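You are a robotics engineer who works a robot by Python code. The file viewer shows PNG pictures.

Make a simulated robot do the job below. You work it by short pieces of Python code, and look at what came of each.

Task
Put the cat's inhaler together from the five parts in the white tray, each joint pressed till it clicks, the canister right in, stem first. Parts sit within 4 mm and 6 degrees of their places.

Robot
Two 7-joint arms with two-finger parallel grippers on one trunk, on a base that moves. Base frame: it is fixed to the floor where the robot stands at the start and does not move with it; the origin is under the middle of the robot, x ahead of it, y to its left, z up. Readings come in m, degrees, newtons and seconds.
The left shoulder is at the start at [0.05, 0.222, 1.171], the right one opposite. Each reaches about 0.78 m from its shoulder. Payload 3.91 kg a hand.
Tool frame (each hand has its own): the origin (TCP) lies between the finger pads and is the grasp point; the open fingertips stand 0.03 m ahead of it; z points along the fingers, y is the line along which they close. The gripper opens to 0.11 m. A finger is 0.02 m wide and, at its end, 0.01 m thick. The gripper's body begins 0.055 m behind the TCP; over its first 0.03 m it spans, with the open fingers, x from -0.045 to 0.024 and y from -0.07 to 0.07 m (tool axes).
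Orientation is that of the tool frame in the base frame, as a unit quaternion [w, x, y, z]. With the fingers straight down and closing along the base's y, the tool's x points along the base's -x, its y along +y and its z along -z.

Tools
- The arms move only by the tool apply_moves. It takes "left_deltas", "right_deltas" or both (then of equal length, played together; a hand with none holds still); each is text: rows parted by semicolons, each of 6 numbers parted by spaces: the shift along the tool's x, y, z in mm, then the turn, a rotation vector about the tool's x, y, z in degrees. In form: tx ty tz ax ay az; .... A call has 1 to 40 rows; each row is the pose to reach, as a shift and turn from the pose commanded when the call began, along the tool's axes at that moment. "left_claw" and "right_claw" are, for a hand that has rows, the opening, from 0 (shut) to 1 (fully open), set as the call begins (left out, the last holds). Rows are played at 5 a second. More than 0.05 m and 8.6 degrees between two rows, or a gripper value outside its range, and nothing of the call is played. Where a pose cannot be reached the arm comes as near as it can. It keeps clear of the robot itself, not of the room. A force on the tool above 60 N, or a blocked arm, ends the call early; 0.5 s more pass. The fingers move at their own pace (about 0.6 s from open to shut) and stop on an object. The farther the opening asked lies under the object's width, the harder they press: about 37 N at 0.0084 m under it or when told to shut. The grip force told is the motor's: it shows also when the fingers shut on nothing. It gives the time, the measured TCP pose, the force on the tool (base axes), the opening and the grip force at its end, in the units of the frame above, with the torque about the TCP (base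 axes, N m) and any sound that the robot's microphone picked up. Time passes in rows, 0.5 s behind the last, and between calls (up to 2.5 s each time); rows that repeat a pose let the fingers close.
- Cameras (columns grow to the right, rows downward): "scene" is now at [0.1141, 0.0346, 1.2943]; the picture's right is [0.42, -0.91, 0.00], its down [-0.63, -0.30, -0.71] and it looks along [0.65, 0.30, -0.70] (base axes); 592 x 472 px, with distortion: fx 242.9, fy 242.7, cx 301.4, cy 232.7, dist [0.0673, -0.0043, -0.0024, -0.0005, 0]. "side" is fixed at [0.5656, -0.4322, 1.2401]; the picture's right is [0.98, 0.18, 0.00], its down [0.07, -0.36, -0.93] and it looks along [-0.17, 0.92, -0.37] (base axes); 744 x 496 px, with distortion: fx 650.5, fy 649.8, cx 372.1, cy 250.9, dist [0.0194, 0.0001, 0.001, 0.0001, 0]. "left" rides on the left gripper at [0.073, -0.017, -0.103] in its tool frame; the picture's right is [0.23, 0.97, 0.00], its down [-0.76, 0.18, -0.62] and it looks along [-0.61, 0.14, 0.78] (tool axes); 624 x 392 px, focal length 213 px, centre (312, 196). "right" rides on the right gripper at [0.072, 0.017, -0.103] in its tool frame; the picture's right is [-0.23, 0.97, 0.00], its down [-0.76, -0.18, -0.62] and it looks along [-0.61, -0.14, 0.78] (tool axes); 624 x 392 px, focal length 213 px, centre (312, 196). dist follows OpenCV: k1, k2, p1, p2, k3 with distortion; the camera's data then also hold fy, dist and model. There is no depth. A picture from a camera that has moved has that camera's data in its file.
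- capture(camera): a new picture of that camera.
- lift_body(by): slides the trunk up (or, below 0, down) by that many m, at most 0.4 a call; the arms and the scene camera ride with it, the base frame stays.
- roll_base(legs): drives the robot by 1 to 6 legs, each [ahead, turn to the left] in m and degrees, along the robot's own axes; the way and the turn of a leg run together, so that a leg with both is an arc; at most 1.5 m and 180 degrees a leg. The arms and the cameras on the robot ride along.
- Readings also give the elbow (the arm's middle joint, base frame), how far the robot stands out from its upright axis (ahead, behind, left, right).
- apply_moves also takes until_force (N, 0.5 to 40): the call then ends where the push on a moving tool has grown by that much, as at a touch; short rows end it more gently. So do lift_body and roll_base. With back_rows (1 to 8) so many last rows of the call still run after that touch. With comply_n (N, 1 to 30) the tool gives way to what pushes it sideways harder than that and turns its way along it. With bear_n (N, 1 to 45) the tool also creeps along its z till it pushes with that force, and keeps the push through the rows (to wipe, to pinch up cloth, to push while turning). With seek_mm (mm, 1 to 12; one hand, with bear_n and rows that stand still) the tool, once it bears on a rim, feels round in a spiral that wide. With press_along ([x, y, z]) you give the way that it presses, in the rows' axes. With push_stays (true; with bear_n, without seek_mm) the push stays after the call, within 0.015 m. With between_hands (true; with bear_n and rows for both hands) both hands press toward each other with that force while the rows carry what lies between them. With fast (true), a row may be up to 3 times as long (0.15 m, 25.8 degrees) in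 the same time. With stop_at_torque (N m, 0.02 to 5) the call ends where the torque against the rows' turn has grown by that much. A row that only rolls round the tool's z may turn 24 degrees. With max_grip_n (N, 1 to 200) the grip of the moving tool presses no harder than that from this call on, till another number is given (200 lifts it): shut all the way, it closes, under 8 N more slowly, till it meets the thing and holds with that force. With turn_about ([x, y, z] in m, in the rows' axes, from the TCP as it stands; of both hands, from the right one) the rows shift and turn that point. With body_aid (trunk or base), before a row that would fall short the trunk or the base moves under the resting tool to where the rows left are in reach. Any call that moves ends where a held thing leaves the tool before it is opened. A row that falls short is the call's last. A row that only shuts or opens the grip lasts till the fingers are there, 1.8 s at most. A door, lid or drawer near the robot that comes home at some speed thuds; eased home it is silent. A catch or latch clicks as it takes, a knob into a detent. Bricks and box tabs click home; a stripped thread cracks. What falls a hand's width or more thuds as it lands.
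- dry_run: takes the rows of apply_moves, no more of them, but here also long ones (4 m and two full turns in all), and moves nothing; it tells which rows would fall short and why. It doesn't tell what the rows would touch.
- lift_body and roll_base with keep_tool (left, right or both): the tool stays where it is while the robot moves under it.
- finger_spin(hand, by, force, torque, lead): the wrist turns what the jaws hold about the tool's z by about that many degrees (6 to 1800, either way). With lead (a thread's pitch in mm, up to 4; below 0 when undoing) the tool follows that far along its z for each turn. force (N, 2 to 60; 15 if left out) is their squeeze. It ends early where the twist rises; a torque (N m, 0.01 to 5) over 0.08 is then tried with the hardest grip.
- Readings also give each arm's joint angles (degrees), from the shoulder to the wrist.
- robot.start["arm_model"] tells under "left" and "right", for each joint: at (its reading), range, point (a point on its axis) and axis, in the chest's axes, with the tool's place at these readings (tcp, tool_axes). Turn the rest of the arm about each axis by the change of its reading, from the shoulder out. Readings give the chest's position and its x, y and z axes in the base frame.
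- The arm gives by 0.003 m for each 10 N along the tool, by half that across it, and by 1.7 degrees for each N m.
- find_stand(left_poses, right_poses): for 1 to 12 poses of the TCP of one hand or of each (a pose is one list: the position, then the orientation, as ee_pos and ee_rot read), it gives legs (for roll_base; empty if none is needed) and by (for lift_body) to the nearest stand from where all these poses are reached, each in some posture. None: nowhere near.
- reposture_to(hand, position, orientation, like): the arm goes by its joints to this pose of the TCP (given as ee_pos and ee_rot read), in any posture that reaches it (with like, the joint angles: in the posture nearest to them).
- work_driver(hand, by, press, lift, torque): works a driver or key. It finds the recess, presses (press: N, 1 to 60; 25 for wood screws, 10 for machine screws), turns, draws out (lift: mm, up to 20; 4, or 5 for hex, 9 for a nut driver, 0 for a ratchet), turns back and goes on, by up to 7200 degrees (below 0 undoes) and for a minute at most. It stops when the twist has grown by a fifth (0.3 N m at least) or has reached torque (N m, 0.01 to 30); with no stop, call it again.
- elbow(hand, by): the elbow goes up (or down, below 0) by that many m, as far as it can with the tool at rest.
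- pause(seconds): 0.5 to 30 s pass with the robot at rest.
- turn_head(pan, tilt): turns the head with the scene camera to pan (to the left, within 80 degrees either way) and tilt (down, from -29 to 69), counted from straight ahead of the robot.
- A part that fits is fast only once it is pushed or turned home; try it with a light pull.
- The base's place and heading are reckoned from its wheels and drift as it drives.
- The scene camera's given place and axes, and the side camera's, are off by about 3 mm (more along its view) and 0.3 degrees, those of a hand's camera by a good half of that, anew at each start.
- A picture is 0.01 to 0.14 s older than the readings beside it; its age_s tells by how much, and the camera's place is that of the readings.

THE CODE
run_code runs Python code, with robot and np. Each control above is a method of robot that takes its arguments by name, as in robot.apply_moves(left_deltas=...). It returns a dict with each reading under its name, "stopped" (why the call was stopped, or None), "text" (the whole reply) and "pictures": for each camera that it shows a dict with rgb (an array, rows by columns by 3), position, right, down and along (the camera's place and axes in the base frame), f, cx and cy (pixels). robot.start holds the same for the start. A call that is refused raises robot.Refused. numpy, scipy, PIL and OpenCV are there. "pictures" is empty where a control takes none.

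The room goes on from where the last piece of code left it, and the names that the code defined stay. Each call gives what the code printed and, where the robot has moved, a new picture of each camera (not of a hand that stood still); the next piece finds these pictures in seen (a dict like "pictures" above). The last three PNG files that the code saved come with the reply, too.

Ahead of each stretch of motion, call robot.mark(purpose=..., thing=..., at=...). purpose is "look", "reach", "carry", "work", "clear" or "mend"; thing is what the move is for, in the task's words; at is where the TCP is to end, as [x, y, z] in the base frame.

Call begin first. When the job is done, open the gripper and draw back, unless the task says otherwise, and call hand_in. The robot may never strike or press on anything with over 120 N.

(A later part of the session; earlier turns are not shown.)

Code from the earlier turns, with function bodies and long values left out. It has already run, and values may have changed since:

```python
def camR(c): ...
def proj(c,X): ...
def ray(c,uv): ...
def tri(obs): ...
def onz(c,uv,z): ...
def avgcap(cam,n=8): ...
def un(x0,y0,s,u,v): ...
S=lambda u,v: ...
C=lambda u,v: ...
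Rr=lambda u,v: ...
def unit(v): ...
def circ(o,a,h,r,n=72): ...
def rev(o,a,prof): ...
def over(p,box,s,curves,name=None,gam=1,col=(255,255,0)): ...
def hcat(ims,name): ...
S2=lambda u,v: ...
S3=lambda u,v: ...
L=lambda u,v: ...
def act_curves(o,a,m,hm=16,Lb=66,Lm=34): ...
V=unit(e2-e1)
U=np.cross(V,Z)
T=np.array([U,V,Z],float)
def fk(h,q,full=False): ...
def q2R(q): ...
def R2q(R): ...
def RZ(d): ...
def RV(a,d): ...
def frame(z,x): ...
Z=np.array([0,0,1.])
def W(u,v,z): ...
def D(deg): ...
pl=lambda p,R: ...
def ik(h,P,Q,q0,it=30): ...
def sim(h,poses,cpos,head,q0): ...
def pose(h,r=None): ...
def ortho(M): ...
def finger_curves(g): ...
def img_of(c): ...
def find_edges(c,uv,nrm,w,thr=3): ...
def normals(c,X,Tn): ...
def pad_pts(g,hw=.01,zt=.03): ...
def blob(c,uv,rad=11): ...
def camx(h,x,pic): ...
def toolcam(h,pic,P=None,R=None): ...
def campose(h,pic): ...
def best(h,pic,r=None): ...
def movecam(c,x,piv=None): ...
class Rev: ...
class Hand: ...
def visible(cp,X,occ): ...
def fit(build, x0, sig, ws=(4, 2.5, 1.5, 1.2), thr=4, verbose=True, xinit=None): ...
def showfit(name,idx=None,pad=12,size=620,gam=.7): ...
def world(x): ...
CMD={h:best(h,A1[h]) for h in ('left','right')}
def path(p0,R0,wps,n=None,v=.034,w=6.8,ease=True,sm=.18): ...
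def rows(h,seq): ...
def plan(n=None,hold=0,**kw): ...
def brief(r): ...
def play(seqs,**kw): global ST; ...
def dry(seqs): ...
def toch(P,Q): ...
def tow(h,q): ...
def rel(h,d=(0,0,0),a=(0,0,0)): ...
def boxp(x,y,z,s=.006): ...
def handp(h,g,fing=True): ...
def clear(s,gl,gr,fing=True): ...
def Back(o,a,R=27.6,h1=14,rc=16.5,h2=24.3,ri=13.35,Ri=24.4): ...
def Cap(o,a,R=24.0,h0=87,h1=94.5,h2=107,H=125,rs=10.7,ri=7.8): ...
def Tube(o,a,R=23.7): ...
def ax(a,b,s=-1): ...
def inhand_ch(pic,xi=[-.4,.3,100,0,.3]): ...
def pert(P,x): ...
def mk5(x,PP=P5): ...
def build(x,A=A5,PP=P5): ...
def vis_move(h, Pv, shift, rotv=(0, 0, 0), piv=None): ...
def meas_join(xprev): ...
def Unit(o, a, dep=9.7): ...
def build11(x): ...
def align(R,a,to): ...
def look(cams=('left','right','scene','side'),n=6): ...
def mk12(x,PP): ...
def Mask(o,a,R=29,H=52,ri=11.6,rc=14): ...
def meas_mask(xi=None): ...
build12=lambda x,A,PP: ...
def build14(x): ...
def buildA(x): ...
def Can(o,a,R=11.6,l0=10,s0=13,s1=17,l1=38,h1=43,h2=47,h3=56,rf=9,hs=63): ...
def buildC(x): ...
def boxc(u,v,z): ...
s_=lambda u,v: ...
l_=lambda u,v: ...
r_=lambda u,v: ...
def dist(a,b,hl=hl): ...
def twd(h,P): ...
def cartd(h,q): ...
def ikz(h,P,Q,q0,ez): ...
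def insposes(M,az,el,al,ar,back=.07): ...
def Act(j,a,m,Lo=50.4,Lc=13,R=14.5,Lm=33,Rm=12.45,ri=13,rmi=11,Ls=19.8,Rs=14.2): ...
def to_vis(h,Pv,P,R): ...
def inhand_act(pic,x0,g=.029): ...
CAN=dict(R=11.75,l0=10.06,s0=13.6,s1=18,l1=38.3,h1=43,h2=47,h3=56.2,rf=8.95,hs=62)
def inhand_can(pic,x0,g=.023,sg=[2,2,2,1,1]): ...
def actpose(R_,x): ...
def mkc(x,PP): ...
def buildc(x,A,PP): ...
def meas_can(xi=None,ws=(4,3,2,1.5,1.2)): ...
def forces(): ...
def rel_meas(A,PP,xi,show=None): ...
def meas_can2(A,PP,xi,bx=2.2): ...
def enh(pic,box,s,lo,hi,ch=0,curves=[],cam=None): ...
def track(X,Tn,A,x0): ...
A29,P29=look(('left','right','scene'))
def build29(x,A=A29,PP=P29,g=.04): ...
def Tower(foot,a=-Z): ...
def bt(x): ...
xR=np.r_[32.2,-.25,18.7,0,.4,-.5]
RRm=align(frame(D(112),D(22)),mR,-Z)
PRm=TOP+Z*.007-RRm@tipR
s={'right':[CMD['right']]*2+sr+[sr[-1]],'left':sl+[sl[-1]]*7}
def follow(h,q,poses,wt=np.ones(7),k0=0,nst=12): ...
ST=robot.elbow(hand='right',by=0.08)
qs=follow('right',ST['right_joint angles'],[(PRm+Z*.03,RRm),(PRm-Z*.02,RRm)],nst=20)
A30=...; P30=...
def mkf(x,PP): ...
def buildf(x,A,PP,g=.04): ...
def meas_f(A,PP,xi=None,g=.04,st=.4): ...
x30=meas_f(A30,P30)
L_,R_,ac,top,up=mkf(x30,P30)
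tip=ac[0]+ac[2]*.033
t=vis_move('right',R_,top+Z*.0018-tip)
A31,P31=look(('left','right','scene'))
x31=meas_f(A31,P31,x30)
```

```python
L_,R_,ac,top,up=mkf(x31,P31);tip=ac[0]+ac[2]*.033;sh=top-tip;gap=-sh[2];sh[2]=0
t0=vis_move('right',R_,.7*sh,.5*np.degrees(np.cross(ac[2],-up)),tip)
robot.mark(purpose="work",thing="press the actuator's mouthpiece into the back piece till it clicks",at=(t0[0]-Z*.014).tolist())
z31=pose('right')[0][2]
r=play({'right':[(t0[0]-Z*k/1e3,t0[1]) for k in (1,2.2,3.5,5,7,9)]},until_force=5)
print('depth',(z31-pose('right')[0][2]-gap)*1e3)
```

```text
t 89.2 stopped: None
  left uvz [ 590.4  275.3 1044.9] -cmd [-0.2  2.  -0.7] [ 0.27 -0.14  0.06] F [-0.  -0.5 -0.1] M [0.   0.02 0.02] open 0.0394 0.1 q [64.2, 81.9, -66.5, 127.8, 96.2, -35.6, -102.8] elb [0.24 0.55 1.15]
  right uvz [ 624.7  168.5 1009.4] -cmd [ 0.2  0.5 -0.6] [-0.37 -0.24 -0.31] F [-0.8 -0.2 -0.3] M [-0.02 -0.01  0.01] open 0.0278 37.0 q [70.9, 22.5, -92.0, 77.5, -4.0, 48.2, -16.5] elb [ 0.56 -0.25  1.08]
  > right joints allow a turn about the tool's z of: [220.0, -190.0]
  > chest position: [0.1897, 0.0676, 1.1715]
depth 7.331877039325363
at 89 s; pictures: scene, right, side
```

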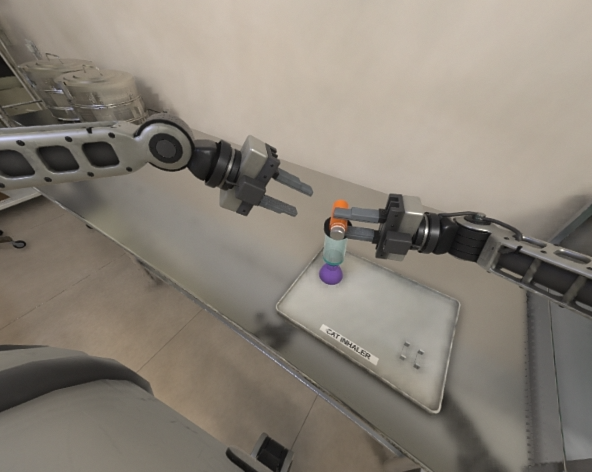

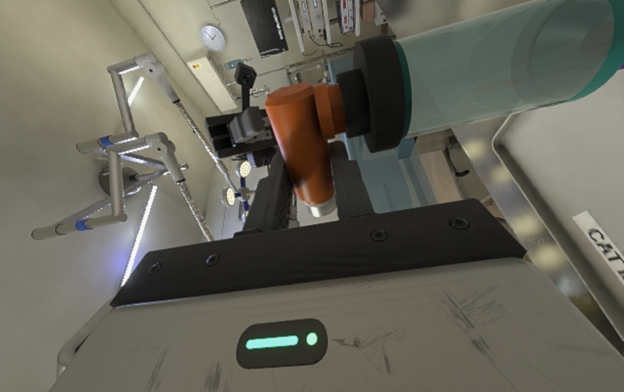

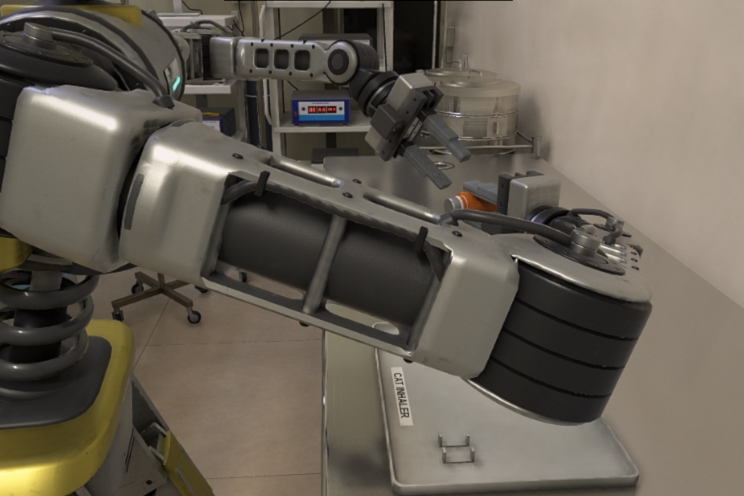

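```python
p,R=CMD['right'];r=play({'right':[(p-Z*k/1e3,R) for k in np.arange(1.5,7.6,1.5)]},until_force=18)
A32,P32=look(('left','right','scene'));x32=meas_f(A32,P32,x31,st=1)
hcat([over(A32['right'],(295,60,395,160),7,[],gam=.6),over(A32['left'],(280,100,350,170),10,[],gam=.6)],'a.png')
```

```text
t 90.7 stopped: None
  left uvz [ 590.1  275.2 1045. ] -cmd [-0.4  1.8 -0.6] [ 0.27 -0.14  0.06] F [ 0.5 -0.6  0.3] M [ 0.03 -0.01  0.01] open 0.0394 0.1 q [64.2, 81.9, -66.6, 127.8, 96.2, -35.6, -102.9] elb [0.24 0.55 1.15]
  right uvz [ 624.7  167.7 1005.3] -cmd [ 0.2 -0.4  2.8] [ 0.07 -0.77 -0.21] F [0.7 0.4 5.1] M [ 0.12 -0.25 -0.01] open 0.0278 37.5 q [70.1, 22.3, -91.7, 76.8, -4.2, 48.7, -17.6] elb [ 0.55 -0.25  1.08]
  > right joints allow a turn about the tool's z of: [220.0, -180.0]
  > chest position: [0.1895, 0.0674, 1.1715]
  > heard: snap
x [ -1.03   1.34   2.04   0.29   0.18   0.12  31.84  -0.35  19.52  -0.69   0.77  -0.7    1.17  -1.38   1.99  18.71 646.06 198.37 983.75  -0.22  -0.54] 
sd [0.42 0.57 0.22 0.13 0.08 0.22 0.12 0.1  0.23 0.82 0.22 0.14 0.63 0.47 0.8  0.18 0.11 0.14 0.07 0.07 0.07] n [384, 298, 356] rms 0.51
tip - top [  0.8052  -0.8764 -11.2734] in R [ 0.3875 11.2694 -1.164 ] tilt [ 0.8458 -0.0046  0.4762] protrusion 18.7
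at 91 s; pictures: scene, right, side, a.png
```

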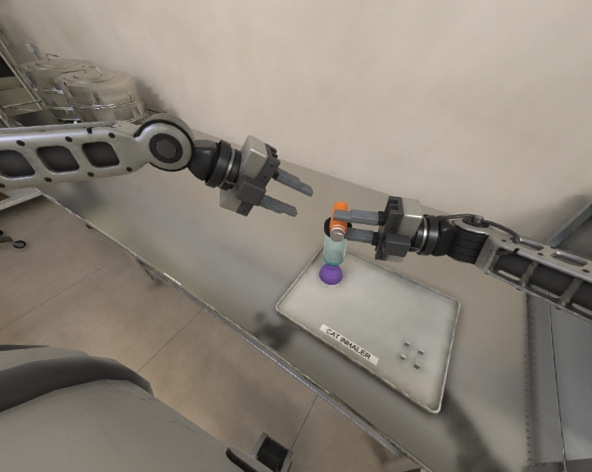

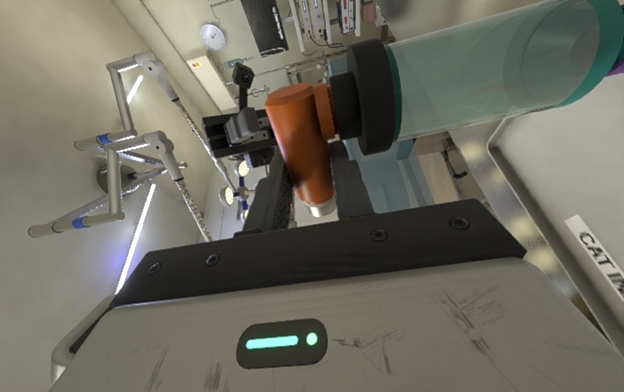

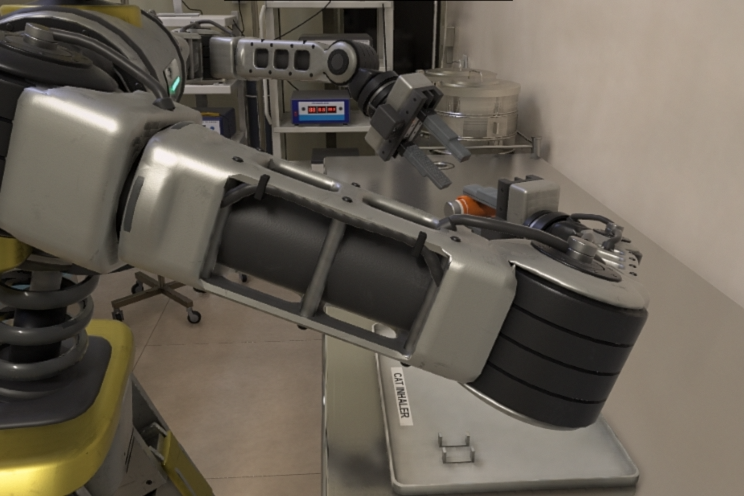

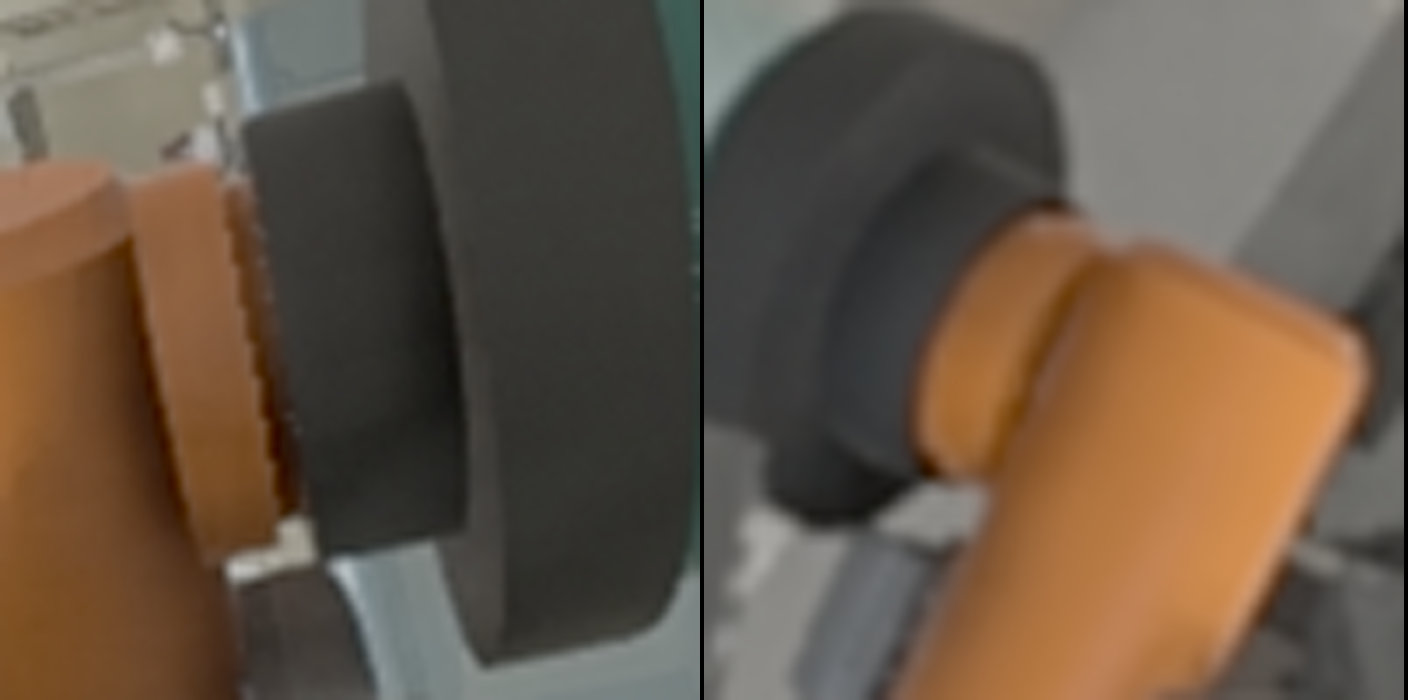

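```python
hcat([over(A['right'],(280,165,350,225),9,[],gam=.7) for A in (A29,A32)],'b.png')
L_,R_,ac,top,up=mkf(x32,P32)
tr=(CMD['right'][0]+Z*.014,CMD['right'][1])
base=ac[0]+ac[1]*.0672+Z*.0115;cax=unit((-ac[1])*[1,1,0])
zl=unit(np.cross(cax,Z)*np.cos(.65)-Z*np.sin(.65));RLg=frame(zl,cax);PLg=base+cax*.002-zl*.021
tl=to_vis('left',L_,PLg-zl*.03,RLg)
s=plan(left=[tl],right=[tr],n=7);print(clear(s,.04,.028));dry(s)
robot.mark(purpose="work",thing="light pull on the actuator to check its joint (left hand reaches for the canister)",at=tr[0].tolist())
r=play(s)
A33,P33=look(('left','right','scene'));xi=x32.copy();xi[18]+=11
def meas_f(A,PP,xi,g=.04,st=1.5):
    x=fit(lambda x:buildf(x,A,PP,g),np.r_[0,0,0,0,0,0,xR,2,-2,2,xi[15],xi[16:19],0,0],[2]*3+[.25]*3+[.5,.3,.5,1,1,.5]+[2]*3+[3]+[4,4,4,st,st],ws=(5,4,3,2,1.5,1.2),thr=3,xinit=xi)
    L_,R_,ac,top,up=mkf(x,PP);tip=ac[0]+ac[2]*.033
    print('tip - top in R',R_[1].T@(tip-top)*1e3,'tilt',np.degrees(R_[1].T@np.cross(ac[2],-up)),'protrusion %.1f'%x[15]);return x
x33=meas_f(A33,P33,xi);showfit('a.png',[0,1],size=800,gam=.6)
```

```text
[42, 33, 24, 17, 8, 10, 13]
every row is in reach
t 92.5 stopped: None
  left uvz [ 573.8  210.9 1046.5] -cmd [1.6 0.5 1.3] [ 0.32 -0.22  0.39] F [-0.  -0.5 -0.6] M [-0.01 -0.01 -0.02] open 0.0394 0.0 q [65.1, 69.8, -63.8, 122.8, 111.6, -49.9, -124.5] elb [0.3  0.53 1.13]
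  right uvz [ 624.6  167.6 1016.8] -cmd [ 0.1 -0.4  0.3] [-0.37 -0.24 -0.31] F [-0.  -0.2 -0.7] M [-0.04  0.02 -0.02] open 0.0278 37.0 q [71.6, 22.8, -91.7, 78.0, -4.1, 48.1, -15.5] elb [ 0.56 -0.25  1.08]
  > left joints allow a turn about the tool's z of: [50.0, -300.0]
  > right joints allow a turn about the tool's z of: [220.0, -190.0]
  > chest position: [0.1897, 0.0676, 1.1715]
x [ -1.59   1.5    1.42   0.31   0.24  -0.06  31.69  -0.15  19.81  -0.54   0.04  -0.6    0.62  -1.17   1.91  18.35 646.18 198.07 995.33   0.61  -0.11] 
sd [0.21 0.43 0.2  0.13 0.08 0.2  0.1  0.11 0.21 0.8  0.21 0.13 0.62 0.45 0.74 0.17 0.1  0.13 0.07 0.07 0.07] n [290, 300, 319] rms 0.50
tip - top in R [ 0.0457 11.6023 -0.6366] tilt [ 0.8628 -0.0033  0.6118] protrusion 18.4
at 93 s; pictures: scene, right, left, side, b.png, a.png
```

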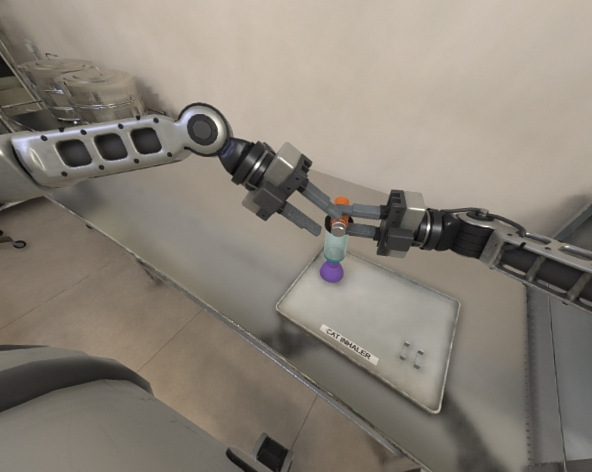

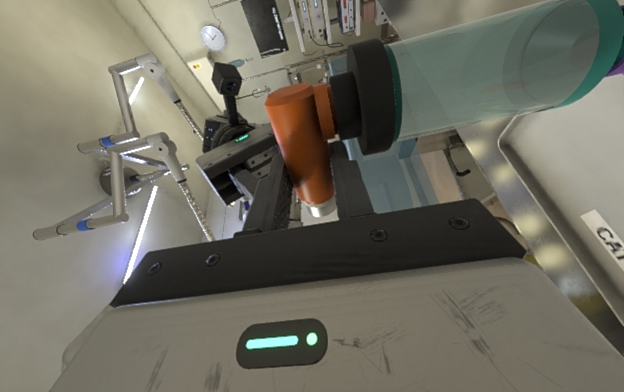

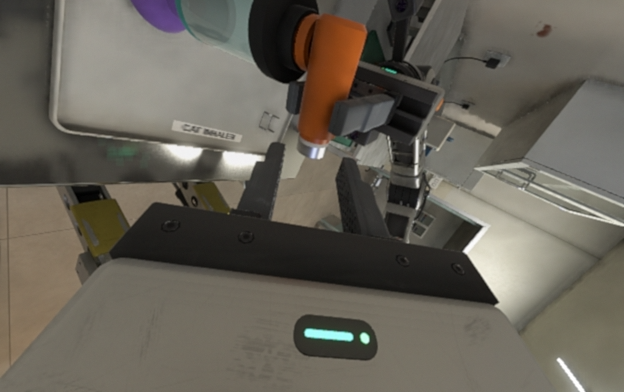

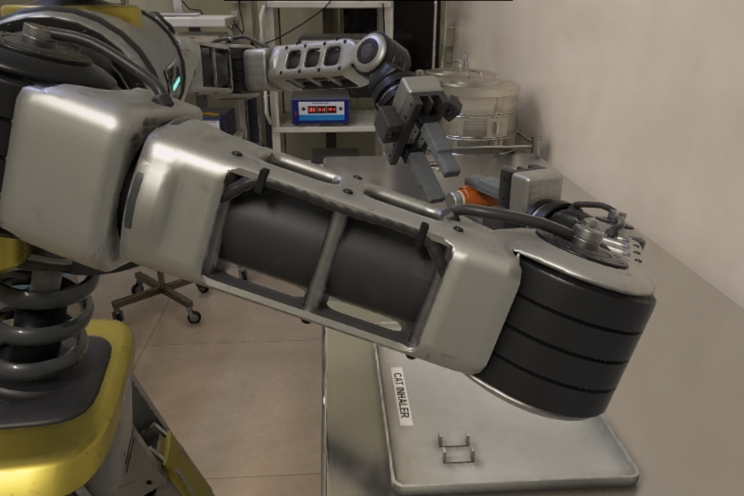

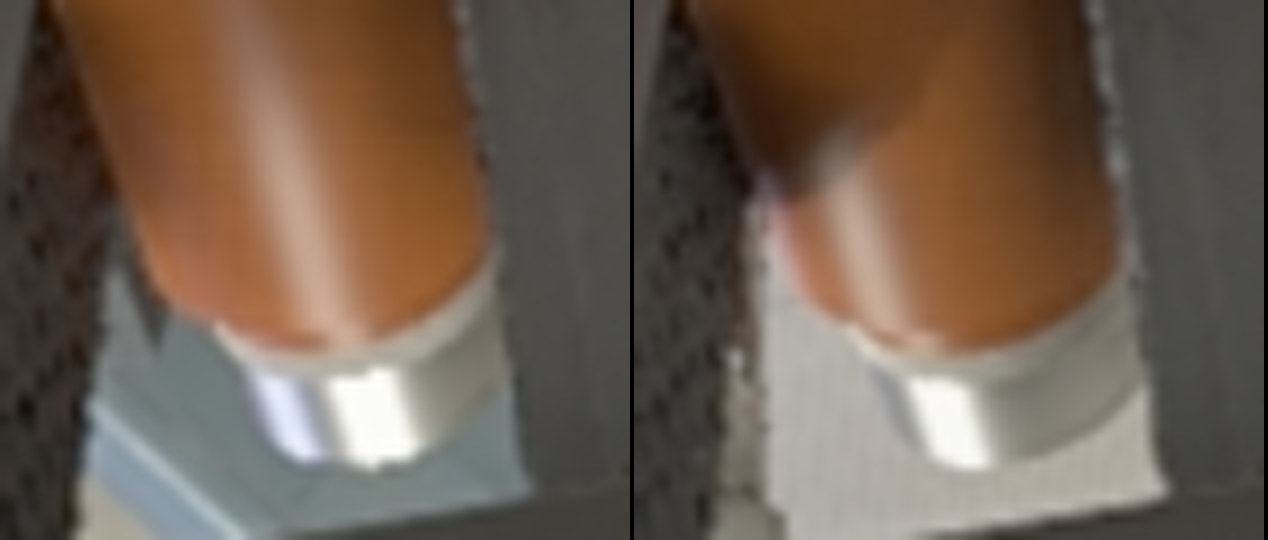

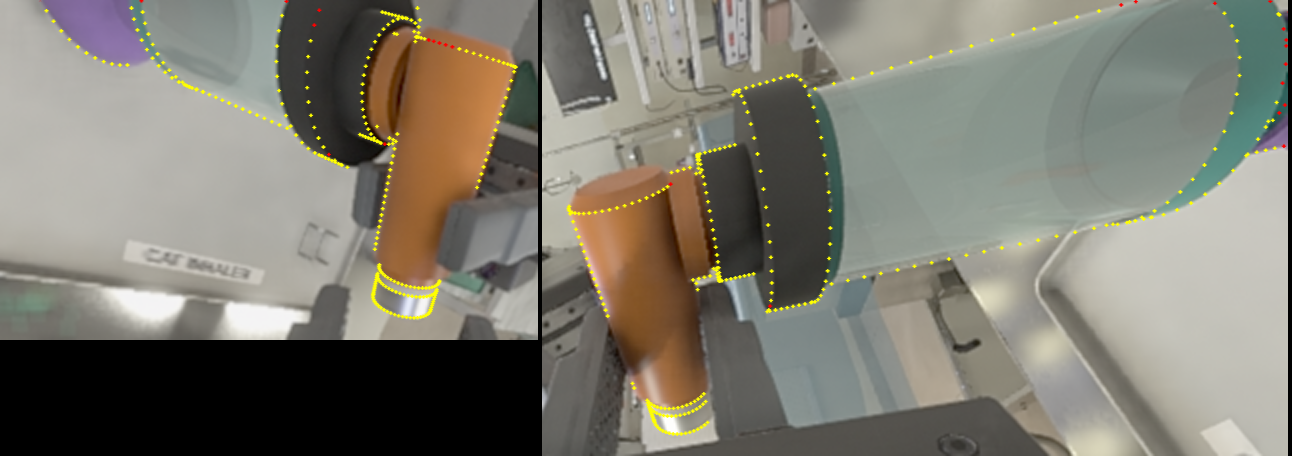

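```python
L_,R_,ac,top,up=mkf(x33,P33)
base=ac[0]+ac[1]*(.04935+x33[15]/1e3);cax=-ac[1]
RLg=align(L_[1],np.array([1.,0,0]),cax);PLg=base+cax*.001-RLg[:,2]*.021
tl=to_vis('left',L_,PLg,RLg)
robot.mark(purpose="reach",thing="canister's end, for the pull test",at=tl[0].tolist())
r=play(plan(left=[tl],n=4))
A34,P34=look(('left','right','scene'));x34=meas_f(A34,P34,x33)
L_,R_,ac,top,up=mkf(x34,P34);base=ac[0]+ac[1]*(.04935+x34[15]/1e3)
print('base in L',L_[1].T@(base-L_[0])*1e3,np.degrees(L_[1].T@-ac[1]));showfit('a.png',[0],size=800,gam=.6)
```

```text
t 93.8 stopped: None
  left uvz [ 577.3  187.4 1025.8] -cmd [-1.2 -0.3 -1.2] [ 0.06  0.12 -0.15] F [-0.7  0.7  0.5] M [-0.02  0.    0.02] open 0.0394 0.0 q [65.9, 65.9, -68.6, 122.8, 105.9, -46.1, -120.9] elb [0.31 0.52 1.12]
  right uvz [ 624.4  167.8 1016.7] -cmd [-0.1 -0.3  0.2] [-0.37 -0.24 -0.31] F [-0.3  0.9 -1.5] M [-0.    0.03  0.  ] open 0.0278 37.1 q [71.6, 22.7, -91.7, 77.9, -4.1, 48.1, -15.6] elb [ 0.56 -0.25  1.08]
  > left joints allow a turn about the tool's z of: [50.0, -300.0]
  > chest position: [0.1897, 0.0676, 1.1715]
x [ -1.5    2.45   1.88   0.31   0.15  -0.2   31.7   -0.17  19.77  -0.66   0.32  -0.82   0.36  -1.28   1.85  18.49 645.91 198.3  995.1    0.47  -0.06] 
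sd [0.15 0.38 0.19 0.13 0.08 0.2  0.11 0.11 0.21 0.81 0.23 0.13 0.65 0.49 0.84 0.18 0.1  0.13 0.07 0.07 0.07] n [267, 300, 232] rms 0.52
tip - top in R [ 0.2696 11.4438 -0.8975] tilt [ 0.8944 -0.0044  0.7215] protrusion 18.5
base in L [ 0.2776  0.7384 20.6342] [57.2926  0.1951 -0.5669]
at 94 s; pictures: scene, left, side, a.png
```

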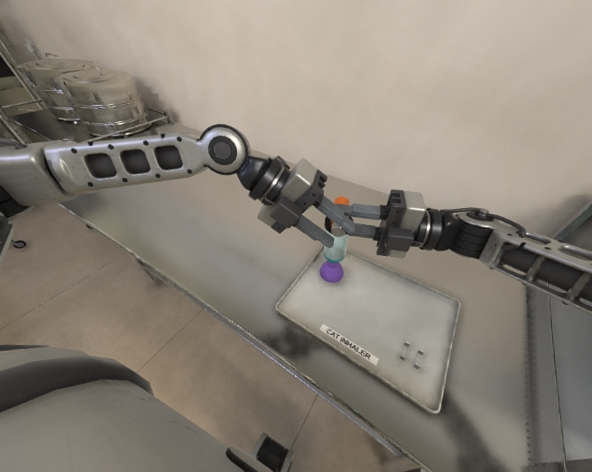

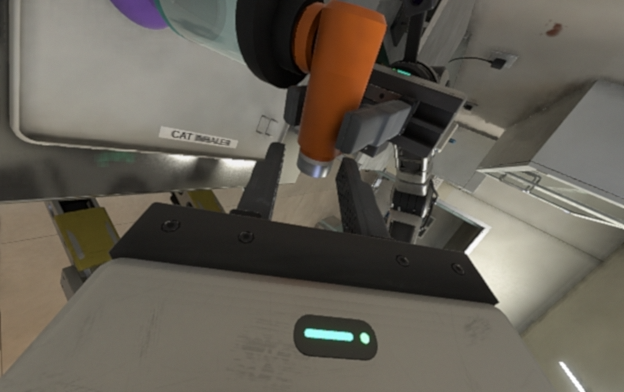

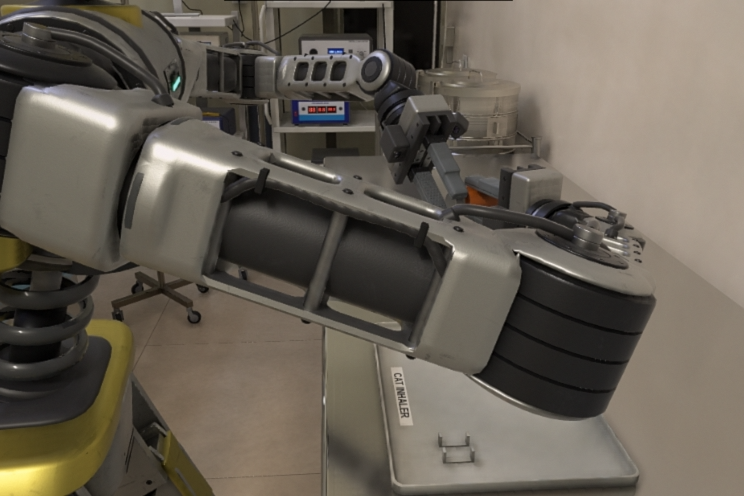

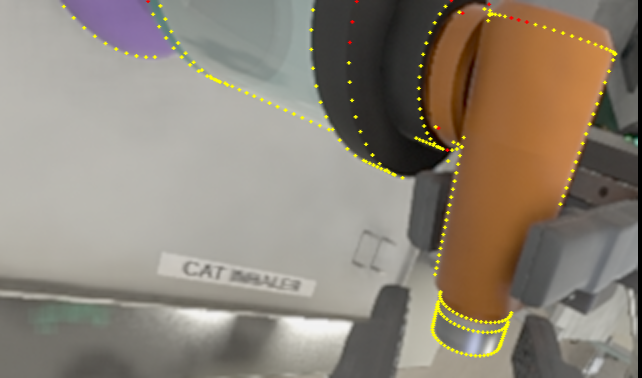

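```python
cax=-ac[1]
r=play({'left':[rel('left',(0,.6,0))]*5},left_claw=0,max_grip_n=36);forces()
A35,P35=look(('left','right'))
p,R=CMD['left']
robot.mark(purpose="work",thing="light pull on the canister",at=(p-cax*.0035).tolist())
r=play({'left':[(p-cax*d/1e3,R) for d in (1.2,2.4,3.5)]});forces()
A36,P36=look(('left','right','scene'))
hcat([over(A['left'],(277,110,357,185),8,[],gam=.7) for A in (A35,A36)],'a.png')
```

```text
t 95.1 stopped: None
  left uvz [ 579.3  185.6 1027.6] -cmd [ 0.7 -1.7  0.1] [ 0.06  0.12 -0.15] F [-0.  -0.4  0.3] M [ 0.01 -0.   -0.04] open 0.0221 36.9 q [65.9, 65.9, -68.5, 122.8, 106.0, -46.2, -120.8] elb [0.31 0.52 1.12]
  right uvz [ 624.5  167.9 1016.8] -cmd [-0.  -0.2  0.3] [-0.29 -0.23 -0.28] F [0.5 0.2 0.1] M [-0.01  0.01 -0.01] open 0.0278 36.7 q [71.6, 22.7, -91.7, 77.9, -4.1, 48.1, -15.6] elb [ 0.56 -0.25  1.08]
  > left joints allow a turn about the tool's z of: [50.0, -300.0]
  > chest position: [0.1897, 0.0676, 1.1715]
axial -0.3 lateral [ 0.0716 -0.1846  0.1017]
t 96.0 stopped: None
  left uvz [ 576.1  185.7 1029. ] -cmd [ 0.8 -0.3  1.6] [-0.05  0.27 -0.11] F [0.6 1.2 0. ] M [-0.01  0.09  0.03] open 0.0221 36.4 q [66.0, 66.1, -68.5, 123.5, 105.6, -46.2, -119.9] elb [0.31 0.52 1.12]
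  right uvz [ 625.3  168.3 1016.5] -cmd [0.8 0.2 0. ] [-0.29 -0.23 -0.13] F [-1.7 -0.8  1.6] M [0.01 0.01 0.  ] open 0.0278 37.2 q [71.6, 22.7, -91.6, 78.0, -4.1, 48.2, -15.6] elb [ 0.56 -0.25  1.08]
  > left joints allow a turn about the tool's z of: [50.0, -300.0]
  > chest position: [0.1897, 0.0676, 1.1715]
axial 1.5 lateral [-0.1764  0.4632 -0.8078]
at 96 s; pictures: scene, left, side, a.png
```

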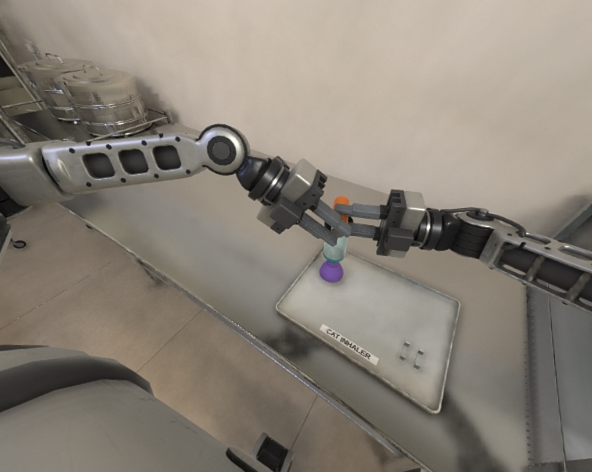

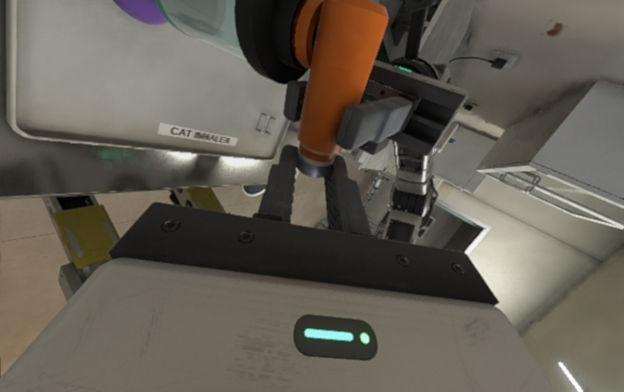

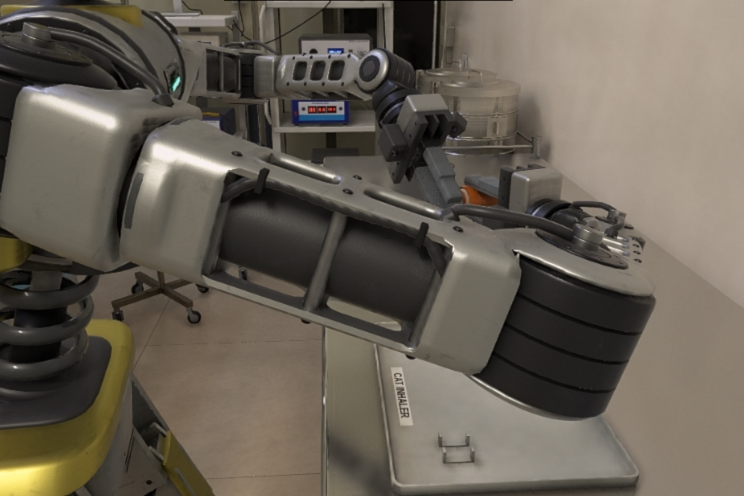

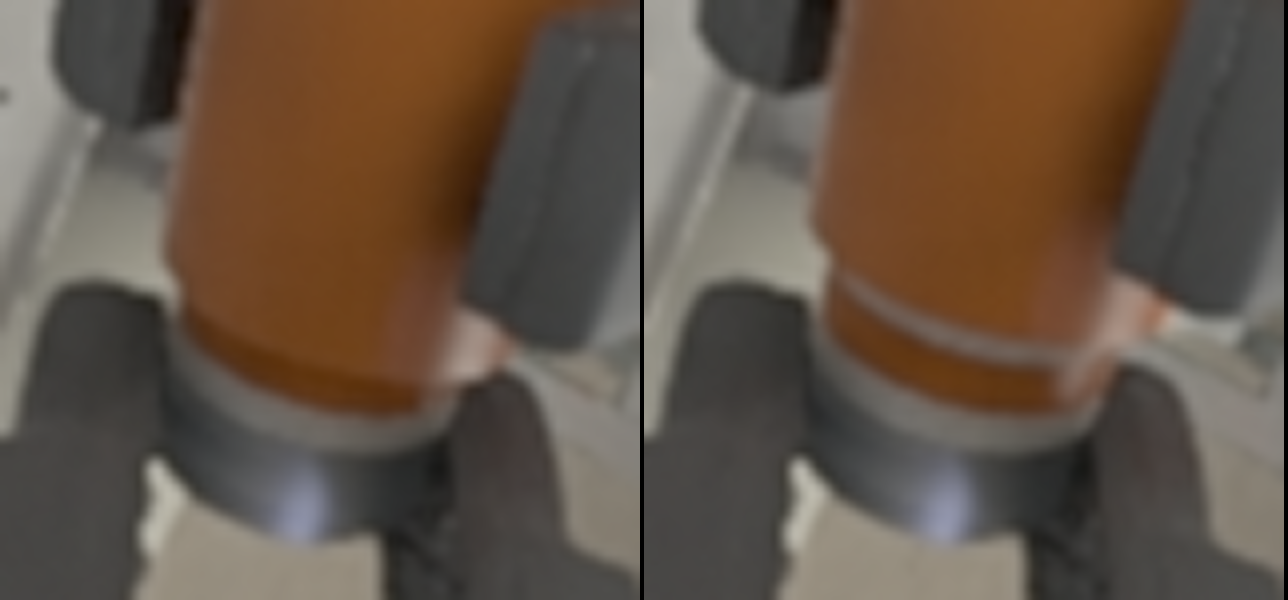

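```python
ST=robot.pause(seconds=1.5);print(ST['text']);forces()
```

```text
time_s: 97.5
left_ee_pos: [0.5135, 0.3206, 1.0291]
left_ee_rot: [0.427, 0.852, 0.272, 0.133]
left_contact_force: [0.7, -0.3, -0.3]
left_mean force: [0.69, 0.25, -0.01]
left_moment: [-0.03, 0.1, 0.03]
left_opening: 0.0221
left_finger_force: 37.0
left_joint angles: [66.0, 66.1, -68.5, 123.5, 105.7, -46.2, -120.0]
left_elbow: [0.1767, 0.585, 1.1215]
right_ee_pos: [0.5656, 0.3158, 1.0166]
right_ee_rot: [-0.671, 0.674, 0.214, -0.222]
right_contact_force: [-0.2, 0.3, 1.3]
right_mean force: [-0.78, -0.46, 1.47]
right_moment: [0.0, 0.0, 0.01]
right_opening: 0.0278
right_finger_force: 36.9
right_joint angles: [71.6, 22.8, -91.6, 78.0, -4.1, 48.1, -15.6]
right_elbow: [0.6065, -0.1081, 1.0824]
trunk travel left (down, up): [-0.413, 0.07]
robot x, y, heading: [0.1893, 0.0656, 21.7]
stands out: [0.565, 0.293, 0.554, 0.382]
chest position: [0.1897, 0.0676, 1.1715]
chest axes: [[0.9282, 0.3722, -0.0001], [-0.3722, 0.9282, 0.0], [0.0001, 0.0001, 1.0]]
head pan, tilt: [25.1, 44.4]
axial 0.2 lateral [ 0.188  -0.4692 -0.801 ]
at 98 s; pictures: scene, side
```

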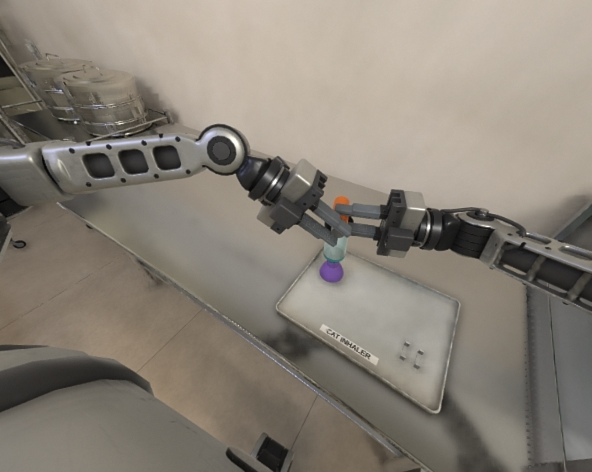

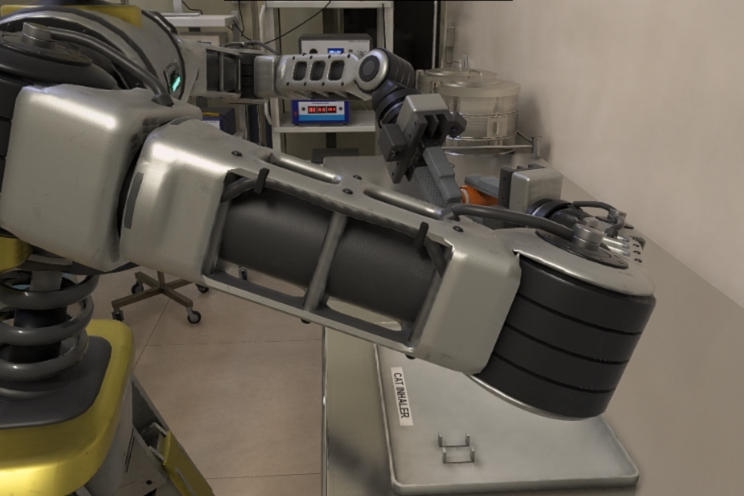

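```python
p,R=CMD['left'];t=(p-cax*.046,R)
robot.mark(purpose="work",thing="draw the canister clear to press it home again",at=t[0].tolist())
r=play(plan(left=[t],n=9),until_force=8);forces()
xl=np.array([.3,.1,20.5,0,-.5])
def meas_can3(A,PP,xi,ws=(4,3,2,1.5,1.2)):
    x0=np.r_[-1.5,2,1.5,0,0,0,xl,xR,1,-1.5,2,49.35,12.7]
    def b(x):
        o=buildc(x,A,PP);L_,R_,cn,ac=mkc(x,PP);bk=Back(ac[0]+ac[2]*.046,-ac[2]);o=[(c,ps,oc+[bk]) for c,ps,oc in o]
        o[1][1][2].circles=[]
        return o
    x=fit(b,x0,[2]*3+[.25]*3+[.7,.4,.6,.5,1]+[.7,.3,.7,1,1,.4]+[2]*3+[.5,.2],ws=ws,xinit=xi)
    L_,R_,cn,ac=mkc(x,PP);M=ac[0]+ac[1]*x[20]/1e3;k=((M-cn[0])@ac[1])/(cn[1]@ac[1]);tip=cn[0]+.06*cn[1]-M;tip-=ac[1]*(tip@ac[1])
    print('base to mouth %.1f'%(k*1e3),'offset at mouth (L axes)',L_[1].T@(cn[0]+k*cn[1]-M)*1e3,'at tip',L_[1].T@tip*1e3,'angle',np.degrees(L_[1].T@np.cross(cn[1],-ac[1])))
    return x
A37,P37=look(('left','right','scene'));xl=inhand_can(A37['left'],xl,.022,[2,2,2,3,3]);x37=meas_can3(A37,P37,None);showfit('a.png',size=600)
```

```text
t 100.0 stopped: None
  left uvz [ 534.1  167.8 1028.4] -cmd [ 1.6 -1.5  1.2] [-0.04  0.17 -0.07] F [-0.5  0.4 -0.7] M [-0.   -0.01  0.  ] open 0.022 37.0 q [64.8, 69.7, -69.0, 133.7, 99.0, -42.9, -111.3] elb [0.3  0.53 1.12]
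  right uvz [ 625.6  168.2 1016.3] -cmd [ 1.1  0.2 -0.2] [-0.46 -0.16 -0.2 ] F [-0.8  0.  -1.3] M [-0.06  0.02 -0.01] open 0.0278 37.4 q [71.6, 22.8, -91.7, 78.0, -4.1, 48.1, -15.5] elb [ 0.56 -0.25  1.08]
  > left joints allow a turn about the tool's z of: [60.0, -280.0]
  > chest position: [0.1897, 0.0676, 1.1715]
axial 0.2 lateral [-0.0545  0.135   0.2988]
x [ 0.01  0.37 20.9   0.42  0.53] 
sd [0.12 0.14 0.23 0.23 0.42] n [188] rms 0.44
x [ 0.49  2.64  0.81 -0.05  0.13  0.09 -0.04  0.37 20.89  0.48  0.7  31.97 -0.2  19.25  0.03 -0.01  0.06  1.06 -2.17  2.06 49.29 12.61] 
sd [0.42 0.39 0.31 0.24 0.21 0.21 0.09 0.12 0.21 0.18 0.29 0.15 0.11 0.38 0.8  0.29 0.16 1.02 0.65 0.94 0.27 0.16] n [228, 106, 153] rms 0.42
base to mouth 66.3 offset at mouth (L axes) [0.0165 1.2198 2.2466] at tip [0.0154 1.1175 2.1511] angle [ 0.0041  0.8694 -0.9317]
at 100 s; pictures: scene, left, side, a.png
```

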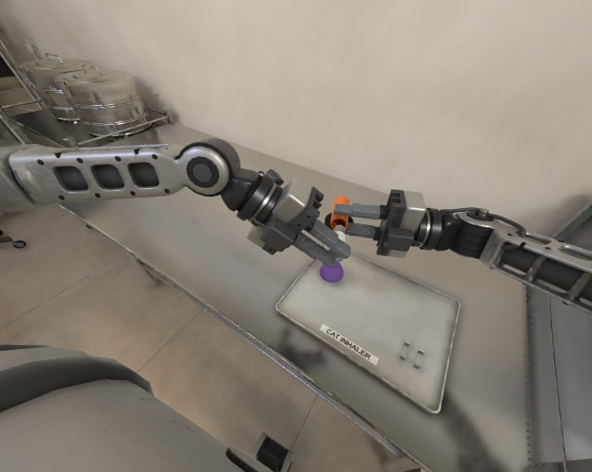

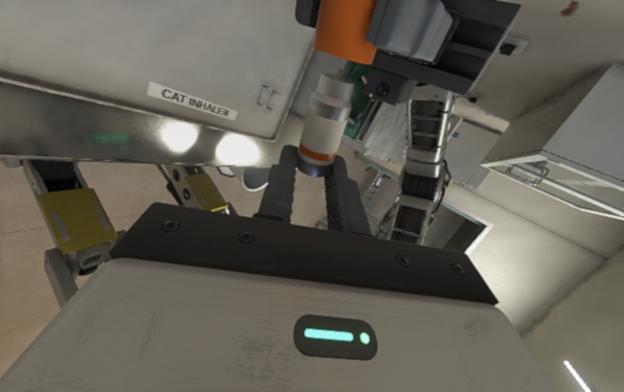

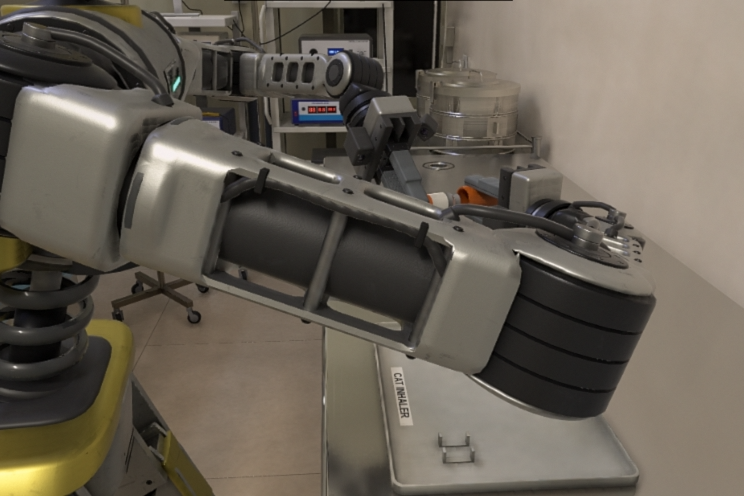

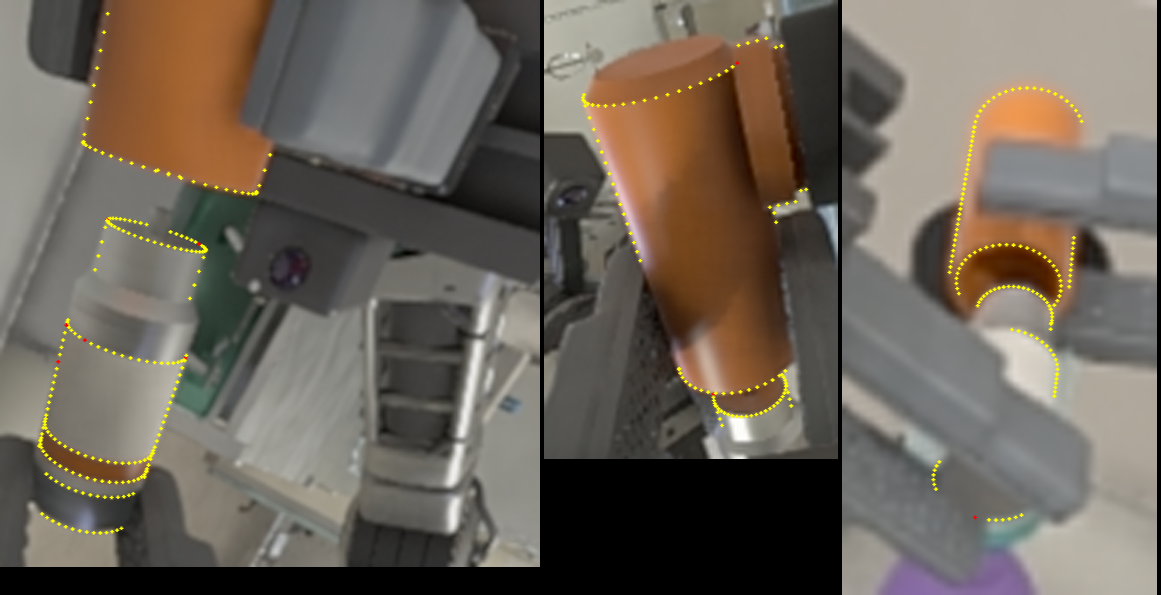

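```python
R37=CMD['right'];piv=xR[:3]/1e3;Q=RV([0,0,1],25)
t=(R37[0]+R37[1]@(piv-Q@piv),R37[1]@Q);print(T@t[1][:,0])
robot.mark(purpose="look",thing="depth of the canister's seat in the actuator",at=t[0].tolist())
r=play(plan(right=[t],n=6))
A38,P38=look(('left','right','scene'));A38['scene']=avgcap('scene',30);img_of(A38['scene'])
ac=actpose(P38['right'],xR);Mx=ac[0]+ac[1]*.04935
def b38(x):
    ps=Act(*ac,Lo=49.35,ri=x[3]);ps[0].circles=ps[0].circles[:2];return [(movecam(A38['scene'],np.r_[x[:3],0,0,0]),ps[:1],[Hand(*P38['right'],.028)])]
x38=fit(b38,[1,-2,2,12.6],[2,2,2,.5],ws=(2,1.5,1.2));c38=b38(x38)[0][0]
print('off axis',np.degrees(np.arccos(unit(c38['position']-Mx)@ac[1])));u,v=proj(c38,Mx)[0].astype(int);bx=(u-12,v-12,u+13,v+13)
hcat([over(c38,bx,20,[],gam=.5),enh(c38,bx,20,10,110),enh(c38,bx,20,10,110,curves=rev(Mx,-ac[1],[(0,12.2),(39,12.2),(43,12.2),(43,1.5),(60,12.2)]))],'a.png')
print(np.round(c38['fl'][v-8:v+9,u-8:u+9,0]).astype(int))
```

```text
[ 0.8344  0.3408 -0.4331]
t 101.6 stopped: None
  left uvz [ 534.2  167.9 1028.4] -cmd [ 1.7 -1.4  1.2] [-0.05  0.22 -0.21] F [-0.2  0.5 -0.7] M [ 0.04 -0.01  0.02] open 0.022 36.9 q [64.8, 69.7, -69.0, 133.7, 99.1, -42.9, -111.4] elb [0.3  0.53 1.12]
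  right uvz [ 628.1  171.2 1031.2] -cmd [0.7 2.1 1.1] [-0.01 -0.37 -0.22] F [ 0.3 -0.7 -0.4] M [ 0.02 -0.04  0.03] open 0.0278 36.8 q [76.2, 22.5, -96.2, 78.3, 2.6, 47.9, 6.5] elb [ 0.56 -0.25  1.1 ]
  > right joints allow a turn about the tool's z of: [200.0, -210.0]
  > chest position: [0.1897, 0.0676, 1.1715]
x [ 2.01 -1.61  2.46 12.09] 
sd [1.21 0.87 1.2  0.18] n [103] rms 0.52
off axis 14.324748449535543
[[156 168 189 193 187 173 162 152 152 149 147 152 144 125 103 103 105]
 [158 177 196 196 193 191 192 190 175 174 176 184 185 168 144 123 121]
 [160 186 204 197 190 164 123 103  86  84  87 100 119 160 185 158 135]
 [165 195 200 179 147  92  54  44  39  38  39  43  51  90 163 187 160]
 [169 193 181 135  79  43  34  34  35  35  35  35  35  41  88 156 184]
 [173 185 158  88  41  33  33  33  34  34  34  34  34  35  46 105 172]
 [169 160 128  74  39  33  32  32  33  33  34  33  33  34  37  72 140]
 [164 139 103  83  57  37  32  32  33  33  34  33  33  35  42  68 120]
 [169 148 105  90  78  55  37  34  34  33  34  34  35  45  62  79 114]
 [172 152 107  93  90  79  60  46  41  39  41  45  55  70  80  83 108]
 [174 158 113  97  94  87  78  76  74  71  74  75  78  83  84  84 107]
 [170 161 122 100  96  92  85  84  84  83  83  84  85  86  85  90 123]
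 [123 157 144 109  99  96  91  90  88  87  87  88  88  88  90 108 149]
 [ 83 143 167 141 108 100  97  96  92  90  89  91  93  93 104 136 165]
 [ 50 100 161 171 137 113 104 103 103 102 100  97  99 106 142 162 149]
 [ 33  62 115 158 164 151 132 120 116 115 113 114 128 144 171 145  98]
 [ 28  50  79 104 134 158 162 145 140 140 141 151 165 160 128  96  74]]
at 102 s; pictures: scene, right, side, a.png
```

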